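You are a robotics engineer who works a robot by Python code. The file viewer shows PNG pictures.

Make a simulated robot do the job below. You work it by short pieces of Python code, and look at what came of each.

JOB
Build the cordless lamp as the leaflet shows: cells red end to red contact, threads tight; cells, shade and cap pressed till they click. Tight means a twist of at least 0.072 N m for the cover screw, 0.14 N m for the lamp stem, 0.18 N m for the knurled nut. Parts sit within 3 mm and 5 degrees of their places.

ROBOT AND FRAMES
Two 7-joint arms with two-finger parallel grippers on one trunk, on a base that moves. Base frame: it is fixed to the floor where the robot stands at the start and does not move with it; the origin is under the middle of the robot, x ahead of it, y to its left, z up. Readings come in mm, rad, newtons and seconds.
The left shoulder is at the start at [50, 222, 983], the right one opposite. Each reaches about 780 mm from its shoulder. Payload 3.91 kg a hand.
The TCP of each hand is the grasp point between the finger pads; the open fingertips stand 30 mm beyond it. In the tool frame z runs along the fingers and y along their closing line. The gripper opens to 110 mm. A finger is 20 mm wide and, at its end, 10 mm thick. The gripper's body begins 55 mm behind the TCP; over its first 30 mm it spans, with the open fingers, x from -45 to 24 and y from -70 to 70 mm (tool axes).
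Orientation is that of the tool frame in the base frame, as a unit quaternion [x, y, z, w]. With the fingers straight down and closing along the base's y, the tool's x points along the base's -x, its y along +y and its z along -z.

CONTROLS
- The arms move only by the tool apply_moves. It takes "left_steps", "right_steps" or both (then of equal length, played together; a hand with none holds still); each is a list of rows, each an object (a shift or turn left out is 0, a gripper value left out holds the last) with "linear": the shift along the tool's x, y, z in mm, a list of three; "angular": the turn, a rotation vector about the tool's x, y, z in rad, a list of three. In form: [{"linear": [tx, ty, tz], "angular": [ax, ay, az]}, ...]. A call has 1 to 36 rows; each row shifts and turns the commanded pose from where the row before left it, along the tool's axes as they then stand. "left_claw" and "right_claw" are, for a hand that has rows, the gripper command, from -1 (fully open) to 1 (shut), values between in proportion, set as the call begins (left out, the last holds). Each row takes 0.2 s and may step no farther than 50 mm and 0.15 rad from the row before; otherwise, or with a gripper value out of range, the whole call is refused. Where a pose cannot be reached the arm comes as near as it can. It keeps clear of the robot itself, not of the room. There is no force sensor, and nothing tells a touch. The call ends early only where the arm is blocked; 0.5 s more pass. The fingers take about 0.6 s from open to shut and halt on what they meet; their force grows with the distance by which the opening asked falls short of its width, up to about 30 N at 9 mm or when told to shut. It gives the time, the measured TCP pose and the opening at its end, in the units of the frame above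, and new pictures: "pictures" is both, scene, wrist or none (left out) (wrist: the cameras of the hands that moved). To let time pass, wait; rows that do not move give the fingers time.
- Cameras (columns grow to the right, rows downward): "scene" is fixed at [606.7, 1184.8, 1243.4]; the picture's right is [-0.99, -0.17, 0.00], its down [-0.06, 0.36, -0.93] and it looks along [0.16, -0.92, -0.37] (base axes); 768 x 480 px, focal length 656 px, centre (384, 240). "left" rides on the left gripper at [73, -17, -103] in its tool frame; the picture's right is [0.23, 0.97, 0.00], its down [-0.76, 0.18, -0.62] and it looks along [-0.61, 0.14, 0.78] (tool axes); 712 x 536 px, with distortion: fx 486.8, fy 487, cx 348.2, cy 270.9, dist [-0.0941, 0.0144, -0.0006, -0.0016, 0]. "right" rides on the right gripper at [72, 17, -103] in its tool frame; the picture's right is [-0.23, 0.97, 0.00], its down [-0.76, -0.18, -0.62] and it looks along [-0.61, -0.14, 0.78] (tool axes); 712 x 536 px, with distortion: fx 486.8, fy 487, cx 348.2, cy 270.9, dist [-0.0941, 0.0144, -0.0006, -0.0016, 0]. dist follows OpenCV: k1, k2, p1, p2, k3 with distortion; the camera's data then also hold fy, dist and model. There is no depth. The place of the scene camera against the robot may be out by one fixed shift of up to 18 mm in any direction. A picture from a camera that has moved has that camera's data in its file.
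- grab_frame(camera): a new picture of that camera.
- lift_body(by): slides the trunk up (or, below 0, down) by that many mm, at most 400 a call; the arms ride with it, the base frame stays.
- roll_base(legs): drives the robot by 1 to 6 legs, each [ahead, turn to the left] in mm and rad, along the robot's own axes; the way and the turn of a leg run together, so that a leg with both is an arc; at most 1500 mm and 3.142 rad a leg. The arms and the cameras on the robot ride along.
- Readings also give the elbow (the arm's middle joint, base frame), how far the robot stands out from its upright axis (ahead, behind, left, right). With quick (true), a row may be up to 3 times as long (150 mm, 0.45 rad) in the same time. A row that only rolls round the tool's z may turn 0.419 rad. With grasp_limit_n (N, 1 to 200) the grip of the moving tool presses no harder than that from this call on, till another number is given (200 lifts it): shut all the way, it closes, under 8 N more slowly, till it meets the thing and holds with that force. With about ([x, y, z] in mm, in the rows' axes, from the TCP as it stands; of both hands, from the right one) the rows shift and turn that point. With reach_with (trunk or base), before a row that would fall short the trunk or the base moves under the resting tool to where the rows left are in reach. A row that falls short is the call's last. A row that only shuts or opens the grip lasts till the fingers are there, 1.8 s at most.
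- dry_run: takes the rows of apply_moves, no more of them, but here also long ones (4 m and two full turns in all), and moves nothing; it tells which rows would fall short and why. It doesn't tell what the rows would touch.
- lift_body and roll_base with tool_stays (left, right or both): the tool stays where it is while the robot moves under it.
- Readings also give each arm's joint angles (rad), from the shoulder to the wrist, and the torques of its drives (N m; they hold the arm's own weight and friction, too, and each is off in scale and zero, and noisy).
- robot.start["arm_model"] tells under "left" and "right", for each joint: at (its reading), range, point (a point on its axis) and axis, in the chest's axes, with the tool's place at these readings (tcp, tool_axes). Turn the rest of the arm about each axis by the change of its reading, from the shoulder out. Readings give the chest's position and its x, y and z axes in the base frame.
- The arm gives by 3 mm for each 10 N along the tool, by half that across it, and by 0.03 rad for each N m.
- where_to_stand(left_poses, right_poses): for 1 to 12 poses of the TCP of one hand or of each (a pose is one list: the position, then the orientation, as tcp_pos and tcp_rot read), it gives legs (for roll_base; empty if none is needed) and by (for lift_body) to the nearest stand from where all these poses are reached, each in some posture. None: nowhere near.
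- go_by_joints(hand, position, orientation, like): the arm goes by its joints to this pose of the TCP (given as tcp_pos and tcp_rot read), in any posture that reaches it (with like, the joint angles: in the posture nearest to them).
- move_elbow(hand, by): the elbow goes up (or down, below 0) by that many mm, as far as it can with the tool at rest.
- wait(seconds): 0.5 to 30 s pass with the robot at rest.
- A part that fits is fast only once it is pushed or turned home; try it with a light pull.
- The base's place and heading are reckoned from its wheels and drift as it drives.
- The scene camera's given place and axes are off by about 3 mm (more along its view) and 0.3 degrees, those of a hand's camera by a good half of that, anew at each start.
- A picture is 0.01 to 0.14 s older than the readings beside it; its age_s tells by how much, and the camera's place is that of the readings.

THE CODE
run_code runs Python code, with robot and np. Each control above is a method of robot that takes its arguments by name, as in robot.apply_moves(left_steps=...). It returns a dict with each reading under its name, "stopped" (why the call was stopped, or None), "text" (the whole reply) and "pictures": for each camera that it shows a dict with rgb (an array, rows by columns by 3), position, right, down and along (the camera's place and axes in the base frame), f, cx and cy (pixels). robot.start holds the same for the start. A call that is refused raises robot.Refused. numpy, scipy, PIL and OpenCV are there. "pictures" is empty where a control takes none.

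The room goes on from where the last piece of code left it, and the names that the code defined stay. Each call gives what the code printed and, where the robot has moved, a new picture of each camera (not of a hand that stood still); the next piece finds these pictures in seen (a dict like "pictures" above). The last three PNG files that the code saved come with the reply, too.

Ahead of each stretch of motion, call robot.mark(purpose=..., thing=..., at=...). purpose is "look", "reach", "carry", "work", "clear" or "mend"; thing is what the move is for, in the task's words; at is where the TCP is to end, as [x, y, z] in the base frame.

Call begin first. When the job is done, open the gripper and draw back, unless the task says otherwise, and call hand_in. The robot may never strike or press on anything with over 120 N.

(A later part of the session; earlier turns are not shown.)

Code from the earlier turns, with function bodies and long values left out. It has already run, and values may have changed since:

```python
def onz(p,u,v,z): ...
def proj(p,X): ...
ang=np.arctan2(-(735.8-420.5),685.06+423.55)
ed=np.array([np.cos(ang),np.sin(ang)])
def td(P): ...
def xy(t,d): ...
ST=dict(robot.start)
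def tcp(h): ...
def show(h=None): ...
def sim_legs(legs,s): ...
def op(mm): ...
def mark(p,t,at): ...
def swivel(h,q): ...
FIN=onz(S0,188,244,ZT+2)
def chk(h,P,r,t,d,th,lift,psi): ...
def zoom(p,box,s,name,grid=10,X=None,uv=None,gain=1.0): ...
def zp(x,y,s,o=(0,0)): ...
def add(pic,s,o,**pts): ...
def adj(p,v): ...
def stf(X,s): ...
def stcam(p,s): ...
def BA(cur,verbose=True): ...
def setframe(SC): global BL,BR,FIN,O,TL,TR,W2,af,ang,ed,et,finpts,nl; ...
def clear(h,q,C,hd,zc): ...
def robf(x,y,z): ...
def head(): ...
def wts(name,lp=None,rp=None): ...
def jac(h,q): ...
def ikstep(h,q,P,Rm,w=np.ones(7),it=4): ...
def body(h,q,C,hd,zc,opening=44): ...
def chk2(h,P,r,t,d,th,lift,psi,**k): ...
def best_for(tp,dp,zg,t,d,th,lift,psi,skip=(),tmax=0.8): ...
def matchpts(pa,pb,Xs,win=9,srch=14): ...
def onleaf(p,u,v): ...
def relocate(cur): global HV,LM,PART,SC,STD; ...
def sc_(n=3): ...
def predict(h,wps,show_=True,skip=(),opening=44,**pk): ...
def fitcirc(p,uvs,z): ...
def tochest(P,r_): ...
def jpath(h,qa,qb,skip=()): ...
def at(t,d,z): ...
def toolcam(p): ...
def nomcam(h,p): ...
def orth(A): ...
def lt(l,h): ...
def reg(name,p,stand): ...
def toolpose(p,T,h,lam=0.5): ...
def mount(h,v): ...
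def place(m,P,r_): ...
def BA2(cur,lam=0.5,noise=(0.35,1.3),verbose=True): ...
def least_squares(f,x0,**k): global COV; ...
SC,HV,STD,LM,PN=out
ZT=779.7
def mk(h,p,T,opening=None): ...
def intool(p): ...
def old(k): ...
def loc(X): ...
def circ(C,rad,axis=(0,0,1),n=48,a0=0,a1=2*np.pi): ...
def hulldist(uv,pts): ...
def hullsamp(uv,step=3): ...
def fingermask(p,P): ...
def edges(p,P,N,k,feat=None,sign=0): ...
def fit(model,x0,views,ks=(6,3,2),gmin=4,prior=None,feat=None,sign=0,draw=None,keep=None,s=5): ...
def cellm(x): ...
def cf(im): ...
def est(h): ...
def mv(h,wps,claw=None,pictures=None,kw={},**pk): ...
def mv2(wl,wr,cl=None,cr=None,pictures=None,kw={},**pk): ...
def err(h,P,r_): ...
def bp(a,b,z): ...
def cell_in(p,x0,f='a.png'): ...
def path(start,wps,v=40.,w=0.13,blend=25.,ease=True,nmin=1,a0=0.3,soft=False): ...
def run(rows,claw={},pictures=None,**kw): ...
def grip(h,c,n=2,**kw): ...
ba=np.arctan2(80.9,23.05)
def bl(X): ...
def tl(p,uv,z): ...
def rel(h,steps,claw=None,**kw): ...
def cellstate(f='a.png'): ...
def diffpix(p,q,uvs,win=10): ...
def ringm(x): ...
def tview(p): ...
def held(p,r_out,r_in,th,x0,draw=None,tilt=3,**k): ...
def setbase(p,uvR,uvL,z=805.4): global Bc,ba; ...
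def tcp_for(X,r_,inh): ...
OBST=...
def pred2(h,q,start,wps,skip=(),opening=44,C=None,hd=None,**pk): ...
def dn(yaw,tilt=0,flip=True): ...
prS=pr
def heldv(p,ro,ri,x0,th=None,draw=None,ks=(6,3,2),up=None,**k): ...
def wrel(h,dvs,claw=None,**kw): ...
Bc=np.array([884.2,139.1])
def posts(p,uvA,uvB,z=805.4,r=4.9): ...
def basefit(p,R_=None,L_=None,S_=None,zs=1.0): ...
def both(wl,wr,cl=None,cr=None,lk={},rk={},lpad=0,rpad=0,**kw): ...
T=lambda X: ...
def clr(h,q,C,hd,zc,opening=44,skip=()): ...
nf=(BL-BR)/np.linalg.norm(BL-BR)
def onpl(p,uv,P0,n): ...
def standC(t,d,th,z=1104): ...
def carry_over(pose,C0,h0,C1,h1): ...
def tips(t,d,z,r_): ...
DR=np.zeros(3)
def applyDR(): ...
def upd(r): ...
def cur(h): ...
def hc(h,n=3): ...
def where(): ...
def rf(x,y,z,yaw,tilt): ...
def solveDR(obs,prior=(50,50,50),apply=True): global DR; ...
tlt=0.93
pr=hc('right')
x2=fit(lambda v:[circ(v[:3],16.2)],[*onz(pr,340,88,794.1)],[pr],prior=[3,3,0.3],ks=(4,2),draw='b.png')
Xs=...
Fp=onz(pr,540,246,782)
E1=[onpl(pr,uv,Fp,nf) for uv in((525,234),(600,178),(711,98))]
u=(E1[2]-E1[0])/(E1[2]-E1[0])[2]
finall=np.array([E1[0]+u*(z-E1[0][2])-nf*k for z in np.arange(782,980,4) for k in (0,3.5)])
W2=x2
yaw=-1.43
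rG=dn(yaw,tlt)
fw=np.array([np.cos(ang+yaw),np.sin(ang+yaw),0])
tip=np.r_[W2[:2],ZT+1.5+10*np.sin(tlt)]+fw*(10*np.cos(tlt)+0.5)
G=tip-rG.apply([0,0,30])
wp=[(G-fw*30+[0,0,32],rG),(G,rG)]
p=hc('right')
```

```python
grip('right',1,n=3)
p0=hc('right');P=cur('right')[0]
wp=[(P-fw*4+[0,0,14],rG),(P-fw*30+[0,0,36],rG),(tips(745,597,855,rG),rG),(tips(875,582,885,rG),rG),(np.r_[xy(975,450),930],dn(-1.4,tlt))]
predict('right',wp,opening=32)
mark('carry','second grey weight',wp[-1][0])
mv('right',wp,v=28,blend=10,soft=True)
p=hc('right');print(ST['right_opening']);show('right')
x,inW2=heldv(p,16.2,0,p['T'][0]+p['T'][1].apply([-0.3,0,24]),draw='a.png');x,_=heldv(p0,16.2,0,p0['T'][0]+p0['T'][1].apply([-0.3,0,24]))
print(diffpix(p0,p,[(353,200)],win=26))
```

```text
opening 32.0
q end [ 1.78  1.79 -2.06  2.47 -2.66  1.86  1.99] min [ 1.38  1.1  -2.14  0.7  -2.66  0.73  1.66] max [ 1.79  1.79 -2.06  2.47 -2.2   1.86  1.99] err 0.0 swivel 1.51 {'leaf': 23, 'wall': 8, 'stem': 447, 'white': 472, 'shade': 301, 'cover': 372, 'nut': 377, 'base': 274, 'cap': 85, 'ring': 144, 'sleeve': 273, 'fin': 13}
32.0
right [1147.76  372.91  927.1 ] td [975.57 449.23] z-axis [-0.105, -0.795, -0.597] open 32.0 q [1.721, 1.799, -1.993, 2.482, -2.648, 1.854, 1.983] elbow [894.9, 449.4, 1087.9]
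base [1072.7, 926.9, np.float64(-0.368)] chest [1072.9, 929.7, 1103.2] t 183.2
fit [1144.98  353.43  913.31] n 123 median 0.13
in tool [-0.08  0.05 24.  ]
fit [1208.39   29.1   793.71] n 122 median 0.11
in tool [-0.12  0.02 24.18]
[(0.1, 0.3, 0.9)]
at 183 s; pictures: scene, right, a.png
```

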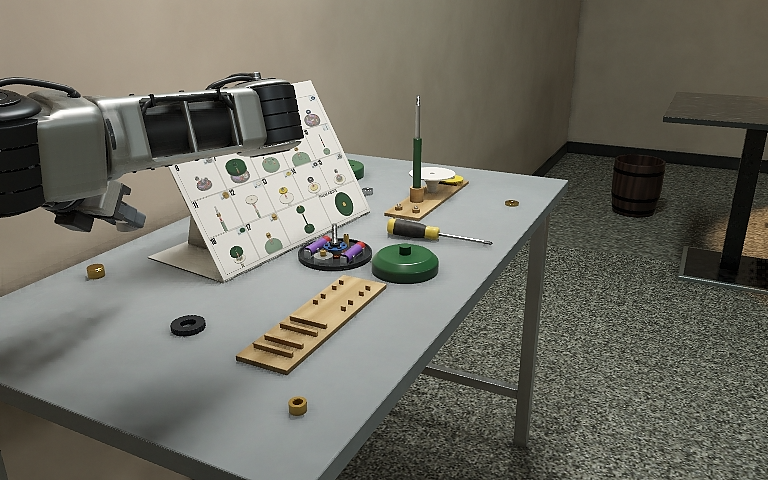

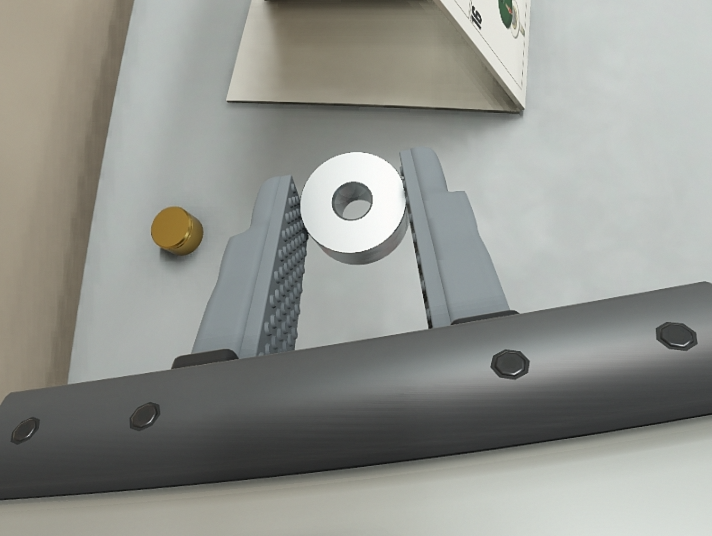

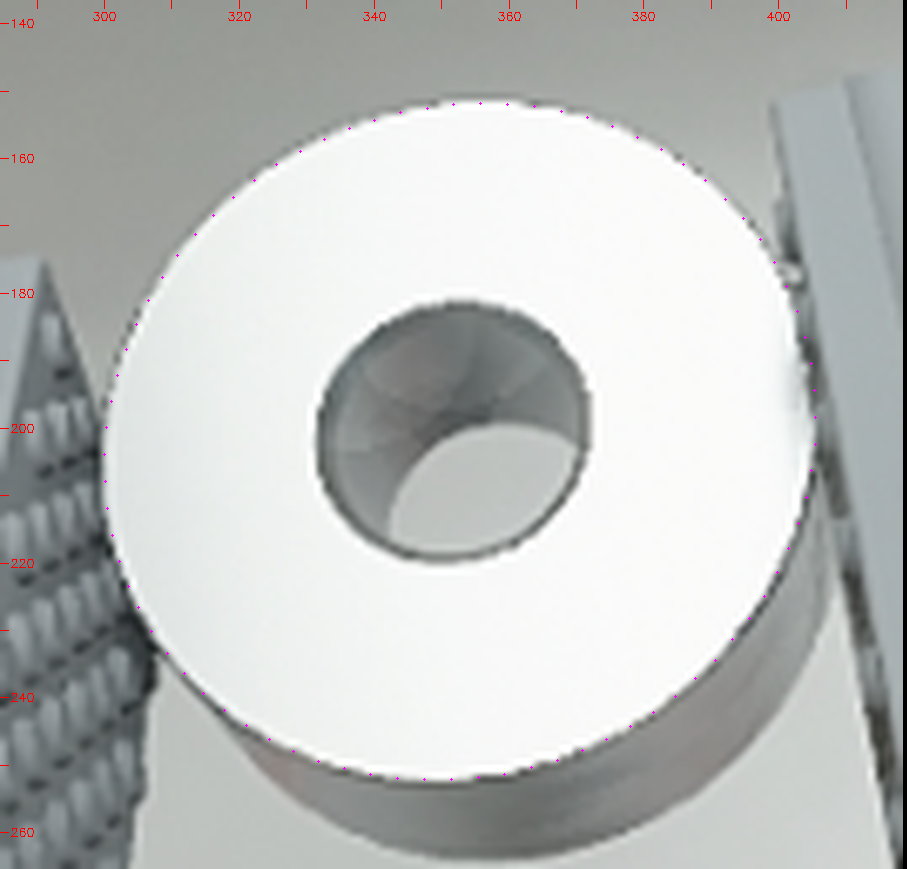

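```python
OBST['handle']=(519,222,16,812)
for tS,dS,thS in((580,-140,0),(600,-140,0),(620,-150,-0.15),(580,-150,0.15)):
  for yaw in(np.pi/2-0.1,np.pi/2+0.03,np.pi/2+0.15):
    r4=dn(yaw,tlt);G4=tcp_for(bp(-42.25,0,797.6),r4,inW2);out=[]
    for psi in(0,0.4,0.8,1.2,1.6,2.0):
        qs,c=chk2('right',G4,r4,tS,dS,thS,1104-982,psi,opening=32)
        qs=[q for q in qs if q[0]>0 and q[1]<1.5]
        if qs:out.append((psi,c['stem'],c['leaf'],c['handle'],c['white']))
    print(tS,thS,round(yaw,2),out)
    if tS==580 and thS==0:print(qs)
```

```text
580 0 1.47 [(0.8, 5, 36, 5, 137), (1.2, -4, 36, 5, 125), (1.6, 5, 36, 5, 98), (2.0, 21, 36, 5, 71)]
[array([ 0.82,  0.57, -1.23,  1.78,  1.4 , -0.75,  2.57]), array([ 0.82,  0.57, -1.23,  1.78, -1.74,  0.75, -0.58])]
580 0 1.6 [(0.8, -1, 28, 8, 137), (1.2, -15, 28, 8, 124), (1.6, -7, 28, 8, 97), (2.0, 8, 28, 8, 68)]
[array([ 0.85,  0.54, -1.22,  1.69,  1.59, -0.84,  2.33]), array([ 0.85,  0.54, -1.22,  1.69, -1.56,  0.84, -0.81])]
580 0 1.72 [(0.8, -5, 21, 16, 141), (1.2, -24, 21, 16, 125), (1.6, -17, 21, 17, 97), (2.0, -2, 21, 17, 66)]
[array([ 0.88,  0.5 , -1.21,  1.6 ,  1.71, -0.93,  2.15]), array([ 0.88,  0.5 , -1.21,  1.6 , -1.43,  0.93, -0.99])]
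600 0 1.47 [(0.8, 7, 36, 5, 137), (1.2, 0, 36, 5, 126), (1.6, 10, 36, 5, 100), (2.0, 25, 36, 5, 75)]
600 0 1.6 [(0.8, 0, 28, 8, 137), (1.2, -11, 28, 8, 125), (1.6, -2, 28, 8, 98), (2.0, 12, 28, 8, 71)]
600 0 1.72 [(0.8, -2, 21, 16, 141), (1.2, -20, 21, 16, 126), (1.6, -12, 21, 17, 99), (2.0, 2, 21, 17, 69)]
620 -0.15 1.47 [(0.8, 25, 36, 5, 137), (1.2, 20, 36, 5, 129), (1.6, 27, 36, 5, 108), (2.0, 39, 36, 5, 91)]
620 -0.15 1.6 [(0.8, 17, 28, 8, 137), (1.2, 10, 28, 8, 128), (1.6, 15, 28, 8, 106), (2.0, 27, 28, 8, 87)]
620 -0.15 1.72 [(0.8, 12, 21, 16, 141), (1.2, 3, 21, 16, 129), (1.6, 7, 21, 16, 107), (2.0, 19, 21, 17, 86)]
580 0.15 1.47 [(0.8, 0, 36, 5, 137), (1.2, -12, 36, 5, 125), (1.6, 0, 36, 5, 96), (2.0, 17, 36, 5, 67)]
580 0.15 1.6 [(0.8, -5, 28, 8, 137), (1.2, -23, 28, 8, 124), (1.6, -13, 28, 8, 95), (2.0, 4, 28, 8, 63)]
580 0.15 1.72 [(0.8, -6, 21, 16, 141), (1.2, -33, 21, 16, 125), (1.6, -23, 21, 17, 96), (2.0, -6, 21, 17, 62)]
at 183 s; pictures: none, as the robot has not moved
```

```python
def fingerpts(opening):
    P=[]
    for z in np.arange(30,-56,-2.):
        th=10 if z>10 else 14.5
        for sy in(-1,1):
            for x in(-10,-5,0,5,10):
                for y in(0,th/2,th):P.append([x,sy*(opening/2+y),z])
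    return np.array(P)
def base_clear(X):
    ab=np.array([bl(x) for x in X]);a,b,z=ab[:,0],np.abs(ab[:,1]),X[:,2];r=np.hypot(a,b)
    box=lambda a0,a1,b0,b1,top:np.sqrt(np.maximum(np.maximum(a0-a,a-a1),0)**2+np.maximum(np.maximum(b0-b,b-b1),0)**2+np.maximum(z-top,0)**2).min().round(1)
    return dict(rings=np.hypot(np.maximum(r-21,0),np.maximum(z-802,0)).min().round(1),cell=box(-28,28,28.9,43.5,802),contact=box(-31.5,31.5,30,42,803),clip=box(-19,19,26,46,803),rim=np.hypot(np.maximum(np.abs(r-64.5)-1.5,0),np.maximum(z-790,0)).min().round(1))
for off in(0.2,0.3,0.4,0.5):
    r4=dn(ba-ang-off,tlt);G4=tcp_for(bp(-42.25,0,797.6),r4,inW2);out=[]
    for psi in(0.8,1.2,1.6):
        qs,c=chk2('right',G4,r4,585,-140,0,1104-982,psi,opening=32)
        if qs:out.append((psi,c['stem'],c['leaf'],c['handle'],c['shade']))
    print(off,out,base_clear(G4+r4.apply(fingerpts(32))),base_clear(G4+r4.apply(fingerpts(38))))
```

```text
0.2 [(0.8, 11, 41, 5, 54), (1.2, 3, 41, 5, 54), (1.6, 14, 41, 5, 54)] {'rings': np.float64(10.5), 'cell': np.float64(5.1), 'contact': np.float64(5.5), 'clip': np.float64(7.9), 'rim': np.float64(2.8)} {'rings': np.float64(11.4), 'cell': np.float64(2.1), 'contact': np.float64(2.5), 'clip': np.float64(6.9), 'rim': np.float64(1.7)}
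0.3 [(0.8, 19, 48, 9, 49), (1.2, 11, 48, 9, 49), (1.6, 24, 48, 9, 49)] {'rings': np.float64(8.7), 'cell': np.float64(5.8), 'contact': np.float64(5.8), 'clip': np.float64(6.8), 'rim': np.float64(1.8)} {'rings': np.float64(9.2), 'cell': np.float64(2.8), 'contact': np.float64(2.8), 'clip': np.float64(4.6), 'rim': np.float64(0.8)}
0.4 [(0.8, 27, 50, 17, 41), (1.2, 19, 50, 17, 41), (1.6, 34, 50, 17, 41)] {'rings': np.float64(7.1), 'cell': np.float64(6.1), 'contact': np.float64(5.8), 'clip': np.float64(7.0), 'rim': np.float64(0.8)} {'rings': np.float64(7.2), 'cell': np.float64(3.1), 'contact': np.float64(2.8), 'clip': np.float64(4.0), 'rim': np.float64(0.0)}
0.5 [(0.8, 36, 51, 13, 34), (1.2, 24, 51, 13, 34), (1.6, 42, 51, 13, 34)] {'rings': np.float64(5.3), 'cell': np.float64(6.1), 'contact': np.float64(5.4), 'clip': np.float64(7.9), 'rim': np.float64(0.0)} {'rings': np.float64(5.3), 'cell': np.float64(3.1), 'contact': np.float64(2.4), 'clip': np.float64(4.9), 'rim': np.float64(0.0)}
at 183 s; pictures: none, as the robot has not moved
```

```python
st=np.array(ST['robot x, y, heading']);th=st[2]-ang
legs=[[-250,0],[-315*(np.pi/2-th),np.pi/2-th],[-830,0]]
for i in range(1,4):e=sim_legs(legs[:i],st);print(td(e),np.degrees(e[2]-ang))
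# sweep of both arms
C0=np.array(ST['chest position']);h0=head();worst={}
for i in range(3):
    for s in np.linspace(0,1,12):
        e=sim_legs(legs[:i]+[[legs[i][0]*s,legs[i][1]*s]],st)
        for h in('left','right'):
            for k,v in clr(h,ST[h+'_joint angles'],e[:2],e[2],C0[2],32).items():worst[h[0]+k]=min(worst.get(h[0]+k,999),v)
print({k:v for k,v in worst.items() if v<130})
mark('carry','second grey weight',bp(-42.25,0,830))
r=upd(robot.roll_base(legs=legs));where();print(ST['right_opening'])
pr=hc('right');names=['b1fr','b1nr','shadetop','hole','scr1','scr2']
zoom(pr,(0,0,712,400),2,'a.png',grid=20,X=[LM[k] for k in names]+[bp(0,0,841.2),bp(42.25,0,805.4),bp(-42.25,0,805.4)])
```

```text
[1496.26  -39.22] -3.500223287990603
[1181.85 -373.46] 90.0
[ 351.85 -373.46] 90.0
{'lwall': 87, 'rleaf': 101, 'rstem': 74, 'rshade': 76, 'rbase': 129, 'rring': 116, 'rsleeve': 122, 'rhandle': 128}
stand [ 345.01 -349.45] 91.67 chest z 1103.0
31.7
at 193 s; pictures: scene, right, left, a.png
```

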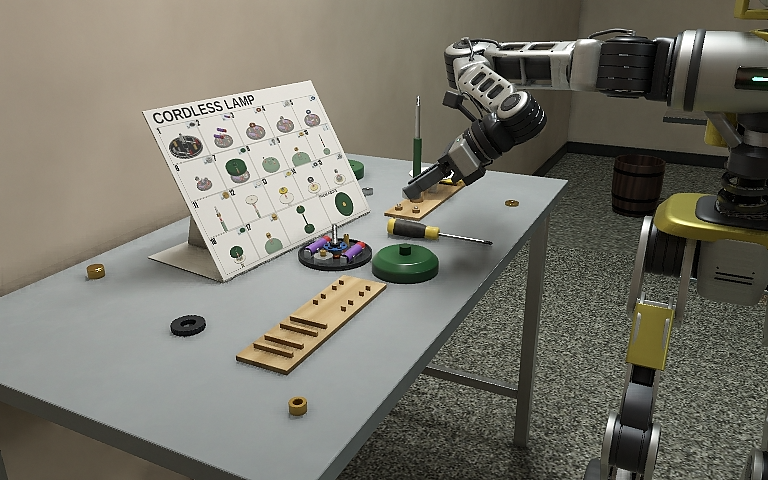

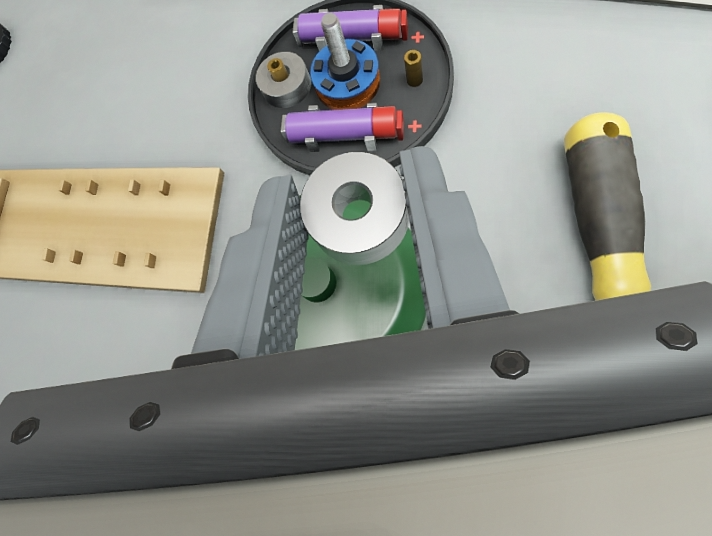

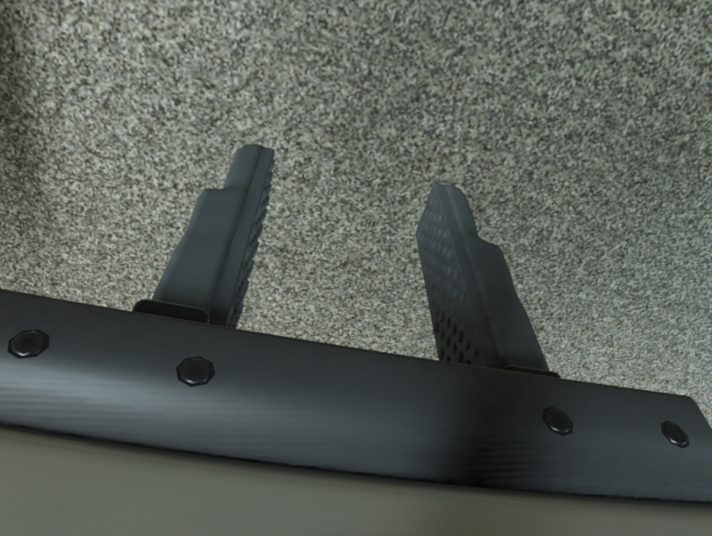

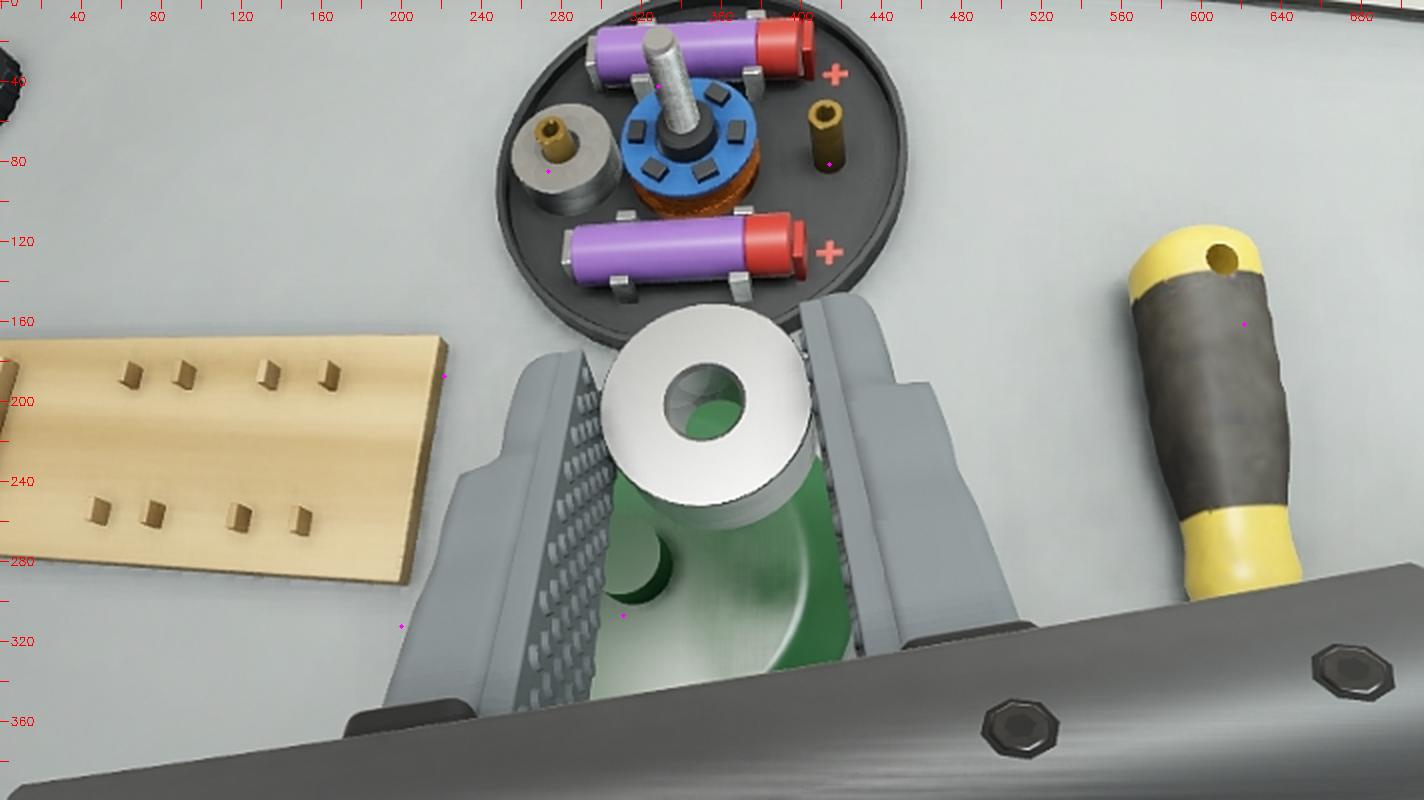

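```python
obs=[(pr,LM['b1fr'],(220,167.5)),(pr,LM['b1nr'],(200.5,290.5)),(pr,bp(0,0,841.2),(329.3,20)),(pr,bp(42.25,0,805.4),(275,64)),(pr,bp(-42.25,0,805.4),(412.3,56.3)),(pr,LM['hole'],(610.3,129))]
solveDR(obs);show('right')
q0=ST['right_joint angles'];s0=tcp('right')
off=0.38;r4=dn(ba-ang-off,tlt);G4=tcp_for(bp(-42.25,0,797.6),r4,inW2)
q,w,e,mar=pred2('right',q0,s0,[(G4+[0,0,70],r4),(G4,r4)],opening=32);print('from here',round(e),q,round(swivel('right',q),2),mar,{k:v for k,v in w.items() if v<100})
```

```text
step [-15.99   6.98 -17.56] res px [ 2.6 -0.5  2.8 -1.2 -2.8 -1.2 -2.1  1.1 -1.5  1.5  5.8  0.5]
DR [ 21.91 -25.26   3.47]
stand [ 353.19 -370.29] 90.67 chest z 1103.0
right [727.88 142.21 927.8 ] td [628.8  118.67] z-axis [0.797, -0.053, -0.601] open 31.7 q [1.719, 1.798, -1.99, 2.478, -2.644, 1.855, 1.983] elbow [670.3, -116.7, 1087.4]
base [178.5, 27.2, np.float64(1.2755)] chest [177.8, 30.4, 1103.0] t 193.0
from here 0 [ 1.51  2.15 -2.17  1.75 -2.62 -0.01  0.95] 1.08 [1.27 0.28 0.39 0.03 0.06 0.26 1.11] {'leaf': 50, 'stem': 54, 'shade': 42, 'base': 24, 'handle': 15}
at 193 s; pictures: none, as the robot has not moved
```

```python
thr=head()-ang;st=np.array(ST['robot x, y, heading'])
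rad=228;legs=[[rad*thr,-thr]];e_=sim_legs(legs,st);print(td(e_),np.degrees(e_[2]-ang))
CM=np.array(ST['chest position']);hM=head();CE=np.r_[e_[:2],CM[2]];hE=e_[2]
H4=(G4+[0,0,95]-np.r_[ed,0]*25,r4);sM=carry_over(H4,CE,hE,CM,hM)
for via in([rf(420,-340,925,-0.6,0.6),rf(450,-90,915,0.45,0.6),sM],[rf(440,-360,925,-0.6,0.8),rf(490,-100,915,0.4,0.8),sM]):
    q,w,e,mar=pred2('right',q0,s0,via,opening=32,blend=40);print('swing',round(e),q,round(swivel('right',q),2),mar,{k:v for k,v in w.items() if v<100})
    worst={}
    for s in np.linspace(0,1,15):
        ee=sim_legs([[legs[0][0]*s,legs[0][1]*s]],st)
        for h,qq in(('left',ST['left_joint angles']),('right',q)):
            for k,v in clr(h,qq,ee[:2],ee[2],CM[2],32).items():worst[h[0]+k]=min(worst.get(h[0]+k,999),v)
    print('  arc',{k:v for k,v in worst.items() if v<100})
    q2,w,e,mar=pred2('right',q,H4,[(G4+[0,0,30],r4),(G4,r4)],opening=32,C=CE,hd=hE);print('  down',round(e),q2,round(swivel('right',q2),2),{k:v for k,v in w.items() if v<100})
```

```text
[ 583.84 -142.21] -0.026059843307083393
swing 0 [ 1.6   0.65 -1.91  2.17 -2.34  0.46  0.75] 1.39 [1.17 0.82 0.58 0.03 0.26 0.17 1.03] {'stem': 77, 'shade': 73}
  arc {'rstem': 46, 'rshade': 55, 'rbase': 44, 'rhandle': 92}
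  down 0 [ 1.35  0.59 -1.94  1.93 -2.53  0.32  0.7 ] 1.43 {'leaf': 50, 'stem': 25, 'shade': 42, 'base': 24, 'handle': 15}
swing 0 [ 1.71  0.62 -2.03  2.17 -2.45  0.39  0.92] 1.28 [1.21 0.82 0.53 0.04 0.24 0.17 1.02] {'stem': 78, 'shade': 73}
  arc {'rstem': 53, 'rshade': 55, 'rbase': 44, 'rhandle': 92}
  down 0 [ 1.42  0.57 -2.02  1.93 -2.66  0.29  0.88] 1.35 {'leaf': 50, 'stem': 22, 'shade': 42, 'base': 24, 'handle': 15}
at 193 s; pictures: none, as the robot has not moved
```

```python
via=[rf(420,-340,925,-0.6,0.6),rf(450,-90,915,0.45,0.6),sM]
mark('carry','second grey weight',G4)
mv('right',via,blend=40);show('right')
if not ST['stopped']:
    r=upd(robot.roll_base(legs=[[225*thr,-thr]]));where();show()
pr=hc('right');pl=hc('left');names=['b1fr','b1nr','shadetop','hole','scr1','scr2','b1fl','b1nl']
Xs=[LM[k] for k in names]+[bp(0,0,841.2),bp(42.25,0,805.4),bp(-42.25,0,805.4)]
zoom(pr,(0,0,712,400),2,'a.png',grid=20,X=Xs);zoom(pl,(0,0,712,400),2,'b.png',grid=20,X=Xs)
```

```text
right [261.37 402.99 906.4 ] td [ 736.46 -404.83] z-axis [-0.636, 0.485, -0.6] open 31.7 q [1.604, 0.658, -1.906, 2.176, -2.33, 0.471, 0.74] elbow [637.2, 203.6, 1099.9]
base [178.4, 26.9, np.float64(1.2755)] chest [177.5, 32.1, 1100.0] t 198.1
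stand [ 596.41 -151.66] 0.2 chest z 1099.3
left [846.61 392.52 928.5 ] td [903.28 156.23] z-axis [-0.001, -0.006, -1.0] open 47.8 q [1.583, 1.449, -1.504, 2.311, 1.628, -1.623, 0.897] elbow [714.6, 649.5, 1099.5]
right [831.31 103.26 906.1 ] td [622.92 229.03] z-axis [0.491, 0.631, -0.601] open 31.7 q [1.602, 0.658, -1.902, 2.178, -2.327, 0.473, 0.738] elbow [625.0, -269.8, 1100.8]
base [460.4, 193.0, np.float64(-0.3035)] chest [460.8, 189.2, 1099.3] t 202.3
at 202 s; pictures: scene, right, left, a.png, b.png
```

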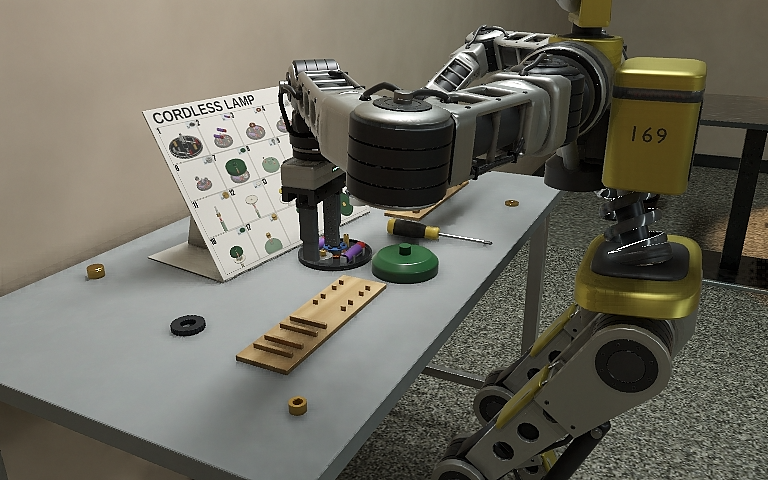

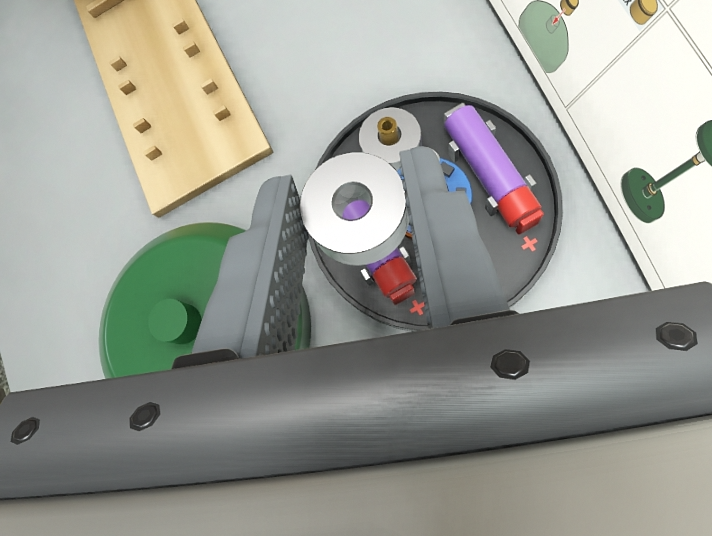

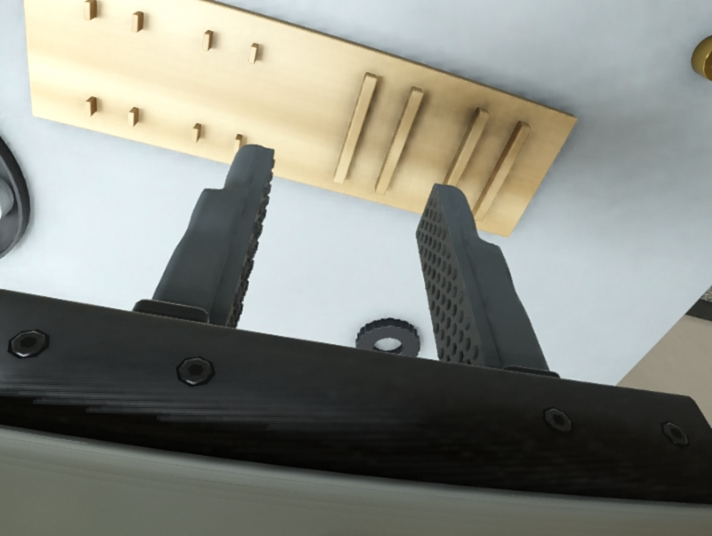

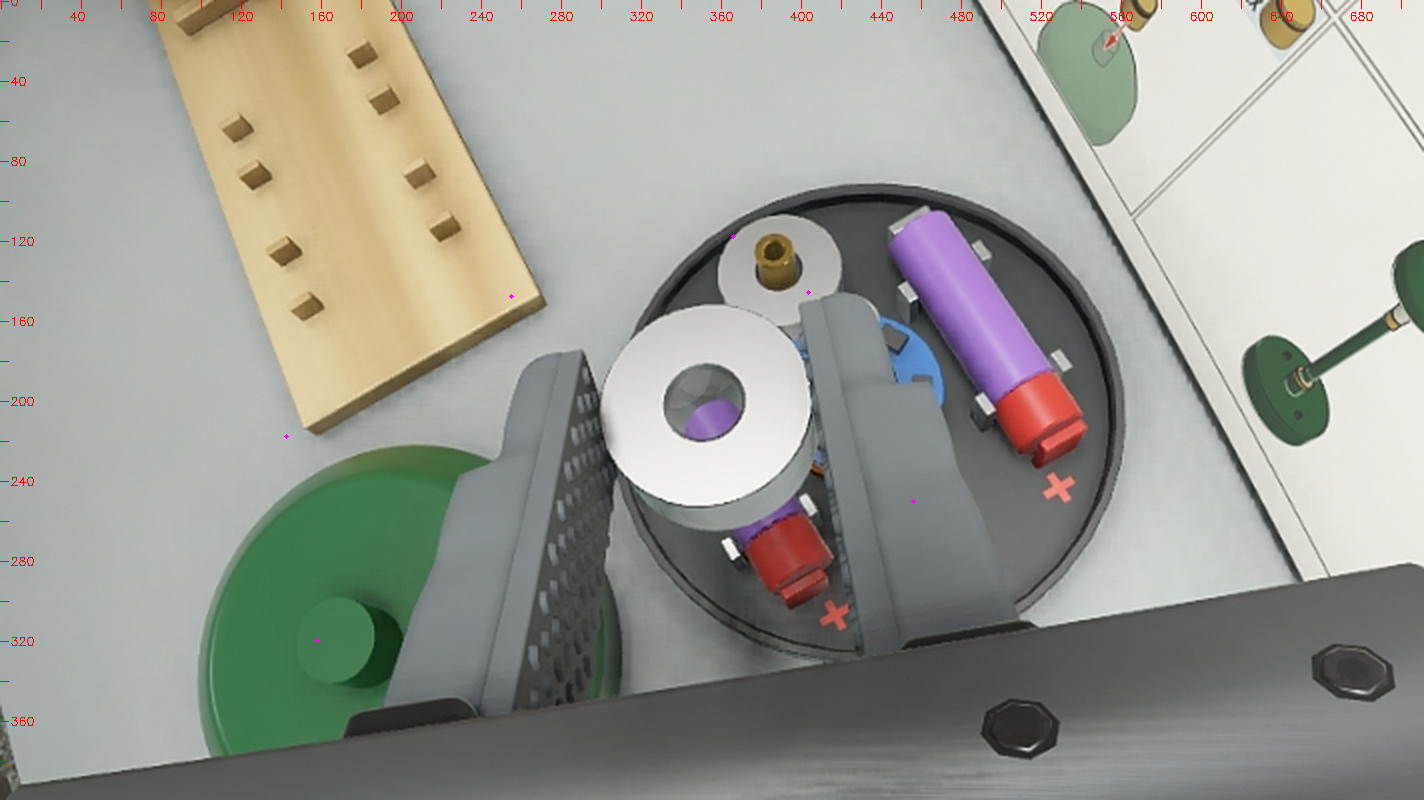

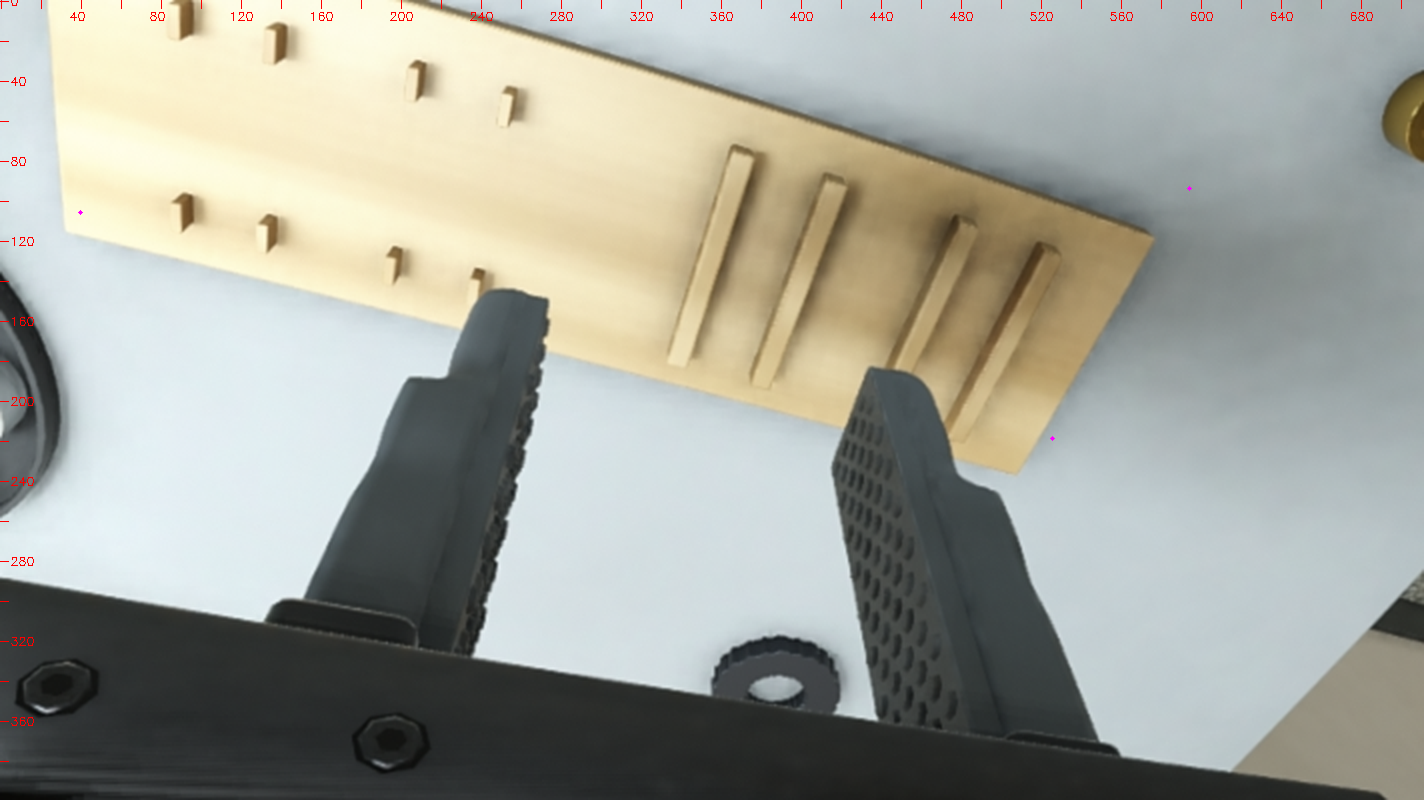

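```python
obs=[(pl,LM['b1fr'],(32,115.5)),(pl,LM['b1fl'],(508.5,236)),(pl,LM['b1nl'],(577,119)),(pr,LM['b1fr'],(269,147)),(pr,LM['b1nr'],(151,213.5)),(pr,LM['shadetop'],(168,319.5))]
solveDR(obs)
pr=hc('right');pl=hc('left');S=sc_()
print('standoff L',onz(pr,386.5,124,805.4),bp(42.25,0,805.4))
xr=fit(lambda v:[np.vstack([circ([v[0],v[1],v[3]],v[2]),circ([v[0],v[1],ZT],v[2])])],[*Bc+[1,-2],66,787],[pr],ks=(6,3,2),prior=[5,5,2,2],keep=lambda p,j,E:(E[:,0]>505)|(E[:,1]<140),draw='a.png')
print(Bc,T(np.r_[Bc,0]))
zoom(S,(280,200,400,290),8,'b.png',X=np.vstack([circ(np.r_[Bc,787],66),[bp(0,0,841.2),bp(42.25,0,805.4),bp(-42.25,0,805.4)]]))
```

```text
step [-1.63 -0.94 28.3 ] res px [ 0.9  0.  -0.1  0.3 -0.9 -0.5 -1.   0.1  2.2  0.9 -0.3 -0.5]
DR [ 20.98 -25.57  31.78]
stand [ 590.37 -154.15] 1.82 chest z 1099.3
standoff L [896.27 176.29 805.4 ] [895.95 179.68 805.4 ]
fit [884.4  135.71  66.66 786.99] n 213 median 0.12
[884.2 139.1] [673.1, 268.6, 0.0]
at 202 s; pictures: a.png, b.png
```

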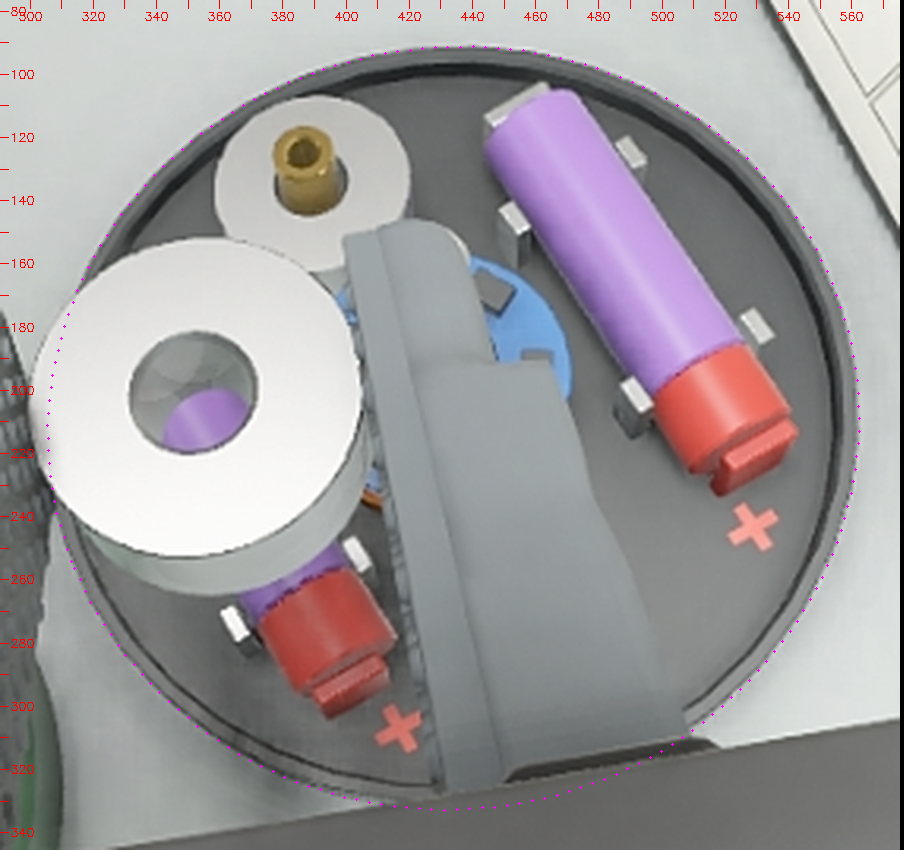

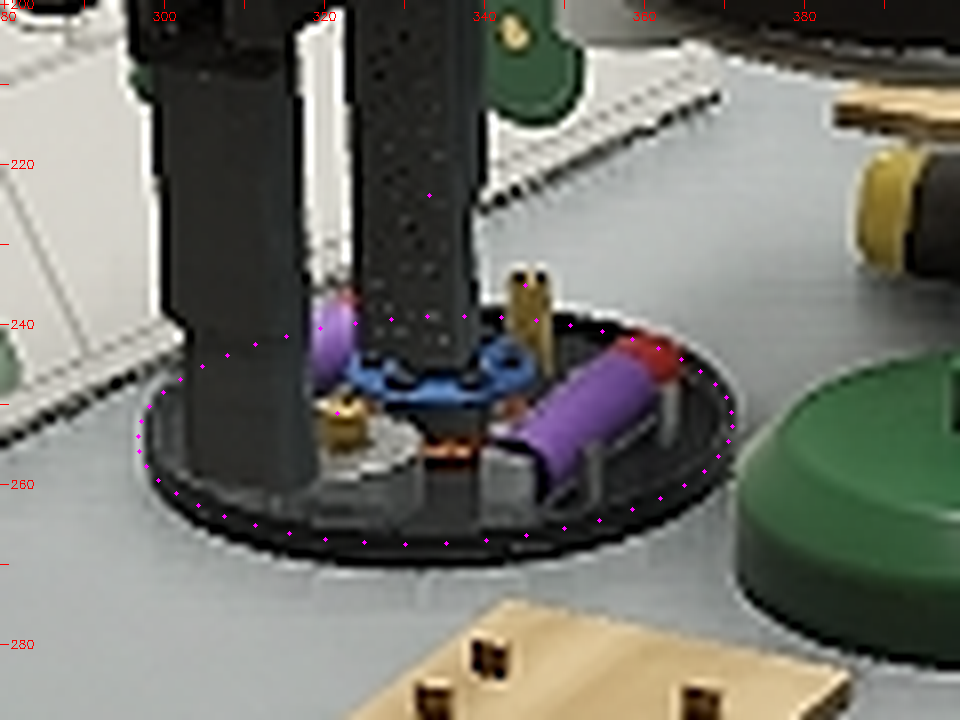

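```python
Bc=xr[:2].copy();ba=1.288;OBST['base']=(*td(Bc),6,843)
r4=dn(ba-ang-off,tlt);T4=tcp_for(bp(-42.25,0,826),r4,inW2)
wp=[(T4+[0,0,35],r4),(T4,r4)]
q=predict('right',wp,opening=32);q2,w,e,mar=pred2('right',q,wp[-1],[(T4-[0,0,28],r4)],opening=32);print(q2,w)
mark('carry','second grey weight',T4)
mv('right',wp,v=25,blend=15);err('right',T4,r4)
p=hc('right');x,t=heldv(p,16.2,0,p['T'][0]+p['T'][1].apply(inW2))
zoom(p,(170,0,600,330),3,'a.png',X=np.vstack([circ(bp(-42.25,0,805.4),4.9,n=24),[bp(0,0,841.2),bp(42.25,0,805.4)],circ(np.r_[Bc,787],66.6)]))
```

```text
q end [ 1.46  0.66 -1.96  1.98 -2.41  0.32  0.66] min [ 1.46  0.66 -1.97  1.98 -2.41  0.32  0.66] max [ 1.59  0.67 -1.92  2.14 -2.32  0.44  0.71] err 0.0 swivel 1.38 {'leaf': 58, 'wall': 360, 'stem': 26, 'white': 141, 'shade': 52, 'cover': 301, 'nut': 216, 'base': 25, 'cap': 393, 'ring': 327, 'sleeve': 442, 'handle': 32, 'fin': 244}
[ 1.37  0.65 -1.94  1.93 -2.48  0.3   0.66] {'leaf': 48, 'wall': 360, 'stem': 27, 'white': 120, 'shade': 45, 'cover': 291, 'nut': 206, 'base': 25, 'cap': 392, 'ring': 324, 'sleeve': 453, 'handle': 13, 'fin': 251}
right at [861.26  79.66 840.95] off [ 0.5  -0.38  0.54] rot off mrad [-4.2   2.96  2.88] open 31.7 q7 0.635
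fit [872.99  94.84 826.18] n 121 median 0.14
in tool [-0.25 -0.04 24.21]
at 204 s; pictures: scene, right, a.png
```

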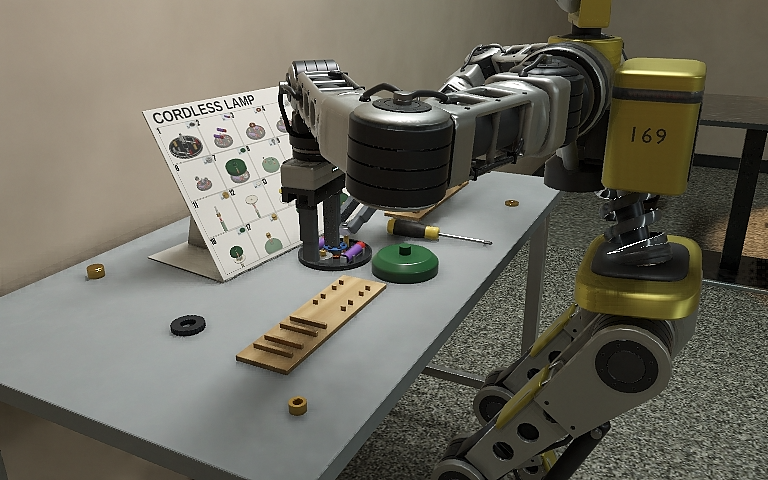

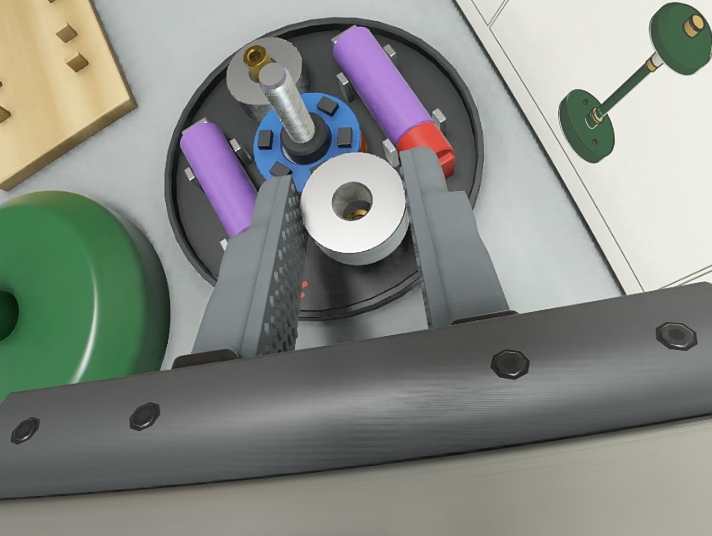

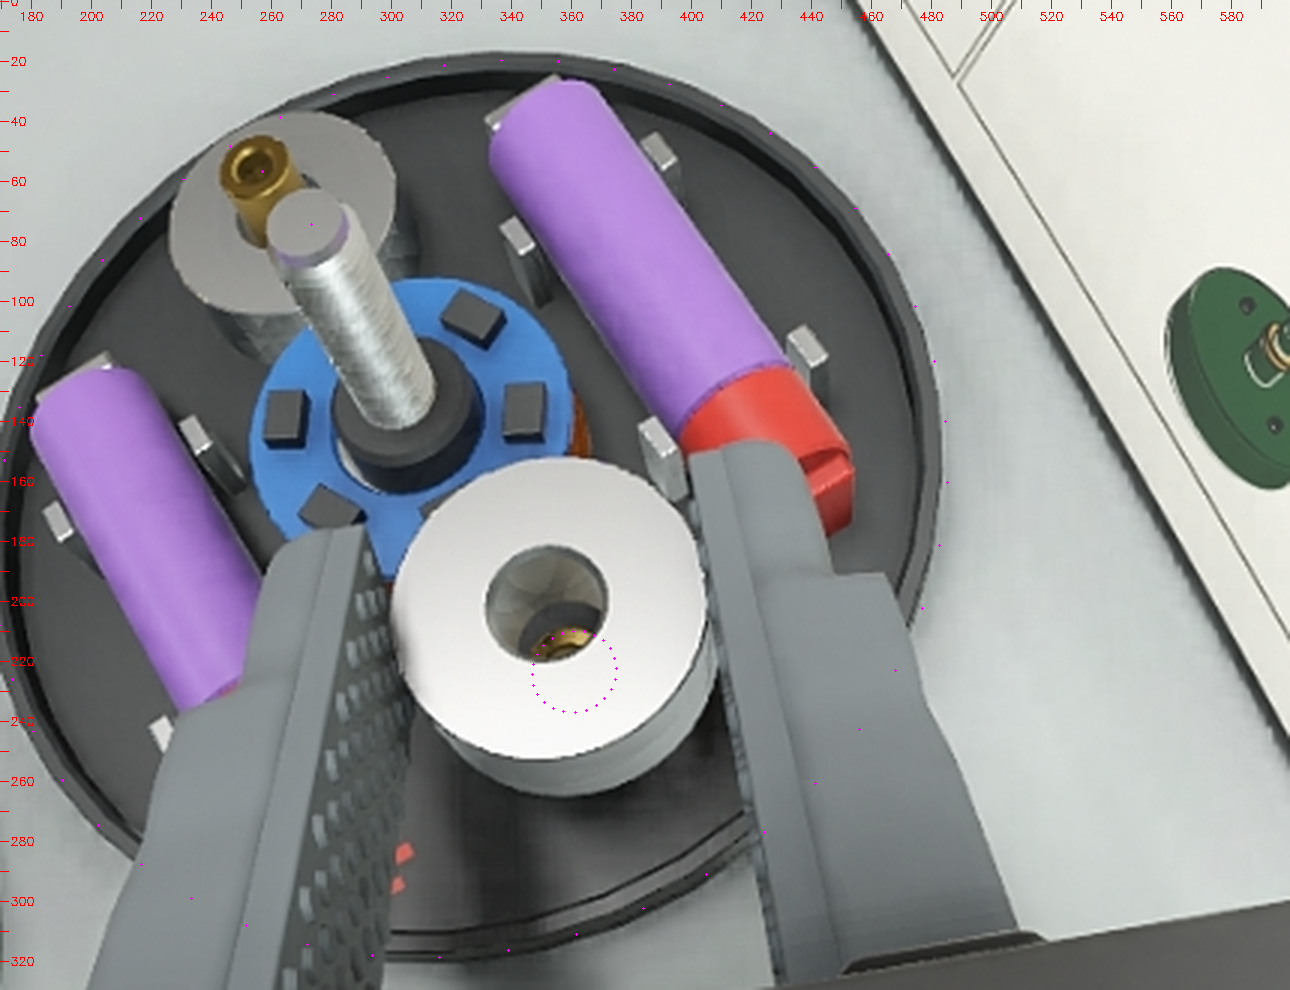

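```python
o=(170,0);v=basefit(p,None,zp(254,166,3,o),zp(309,223,3,o))
so=v[:2]-42.25*np.array([np.cos(v[3]),np.sin(v[3])]);so2=onz(p,*(proj(p,bp(-42.25,0,805.4))[0]+[-1,-1]),805.4)[:2];print(so,so2)
d=(so+so2)/2-x[:2];print(d);p0=p
wrel('right',[[d[0],d[1],-1.5],[0,0,-3],[0,0,-2.5],[0,0,-2.5],[0,0,-4],[0,0,-6],[0,0,-5],[0,0,-3]])
p=hc('right');print(p['T'][0]+p['T'][1].apply(inW2),diffpix(p0,p,[(352,153),(305,225),(380,250)],win=7))
zoom(p,(250,100,470,300),4,'a.png')
```

```text
base [884.27 135.73   0.78   1.3 ] res [ 1.4  2.2 -1.1 -1.6  0.8  0.3]
[872.89  95.05] [872.64  95.66]
[-0.23  0.51]
[872.55  96.08 798.57] [(1.4, -0.0, 0.95), (-0.1, 0.0, 0.99), (-1.3, 0.9, 0.84)]
at 206 s; pictures: scene, right, a.png
```

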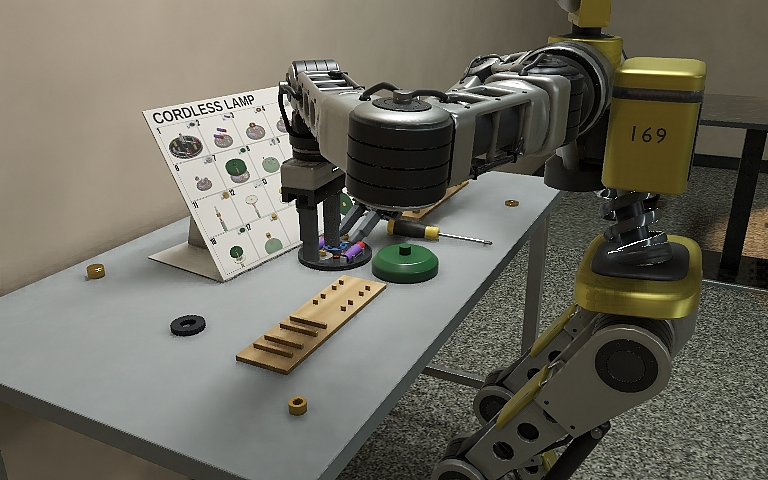

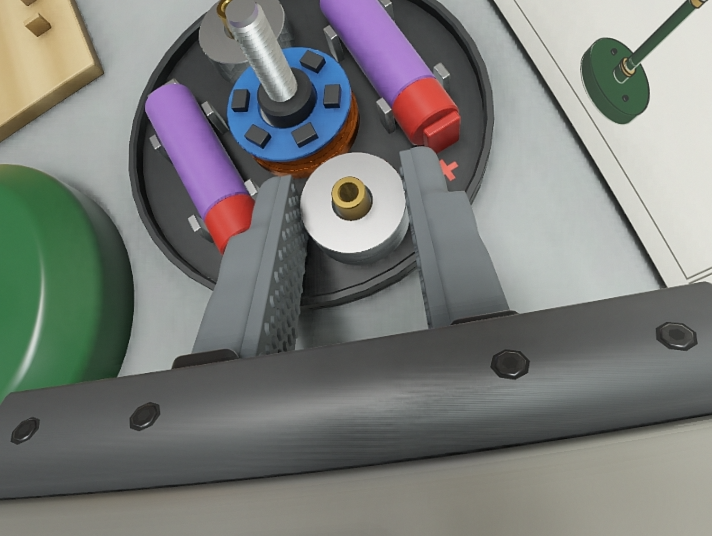

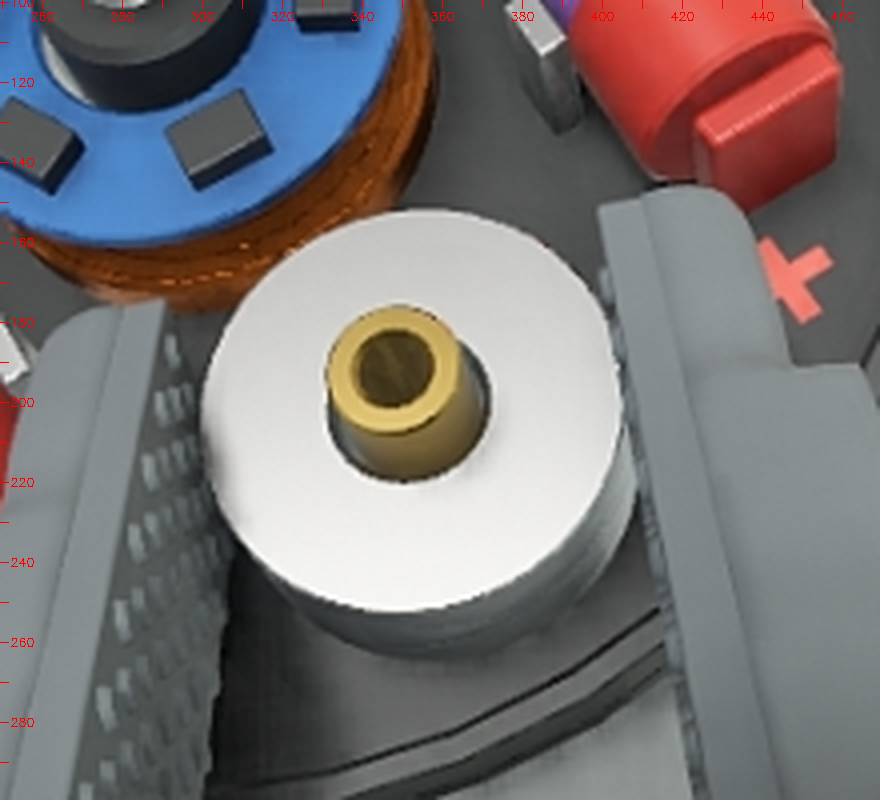

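```python
mark('clear','second grey weight',cur('right')[0]+[0,0,80])
p0=p;grip('right',op(37),n=2)
p=hc('right');print(diffpix(p0,p,[(352,153),(305,225),(348,191)],win=7))
DRs=DR.copy()
R3=old('R3');zoom(R3,(50,100,240,250),5,'a.png',gain=1.5)
pp=[q for q in (prS,) ][0]
zoom(R3,(0,0,712,400),2,'b.png',gain=1.2,grid=20)
```

```text
opening 36.7
[(-4.7, 4.3, 0.98), (-6.9, 0.9, 0.98), (-9.0, 3.3, 0.8)]
at 207 s; pictures: scene, right, a.png, b.png
```

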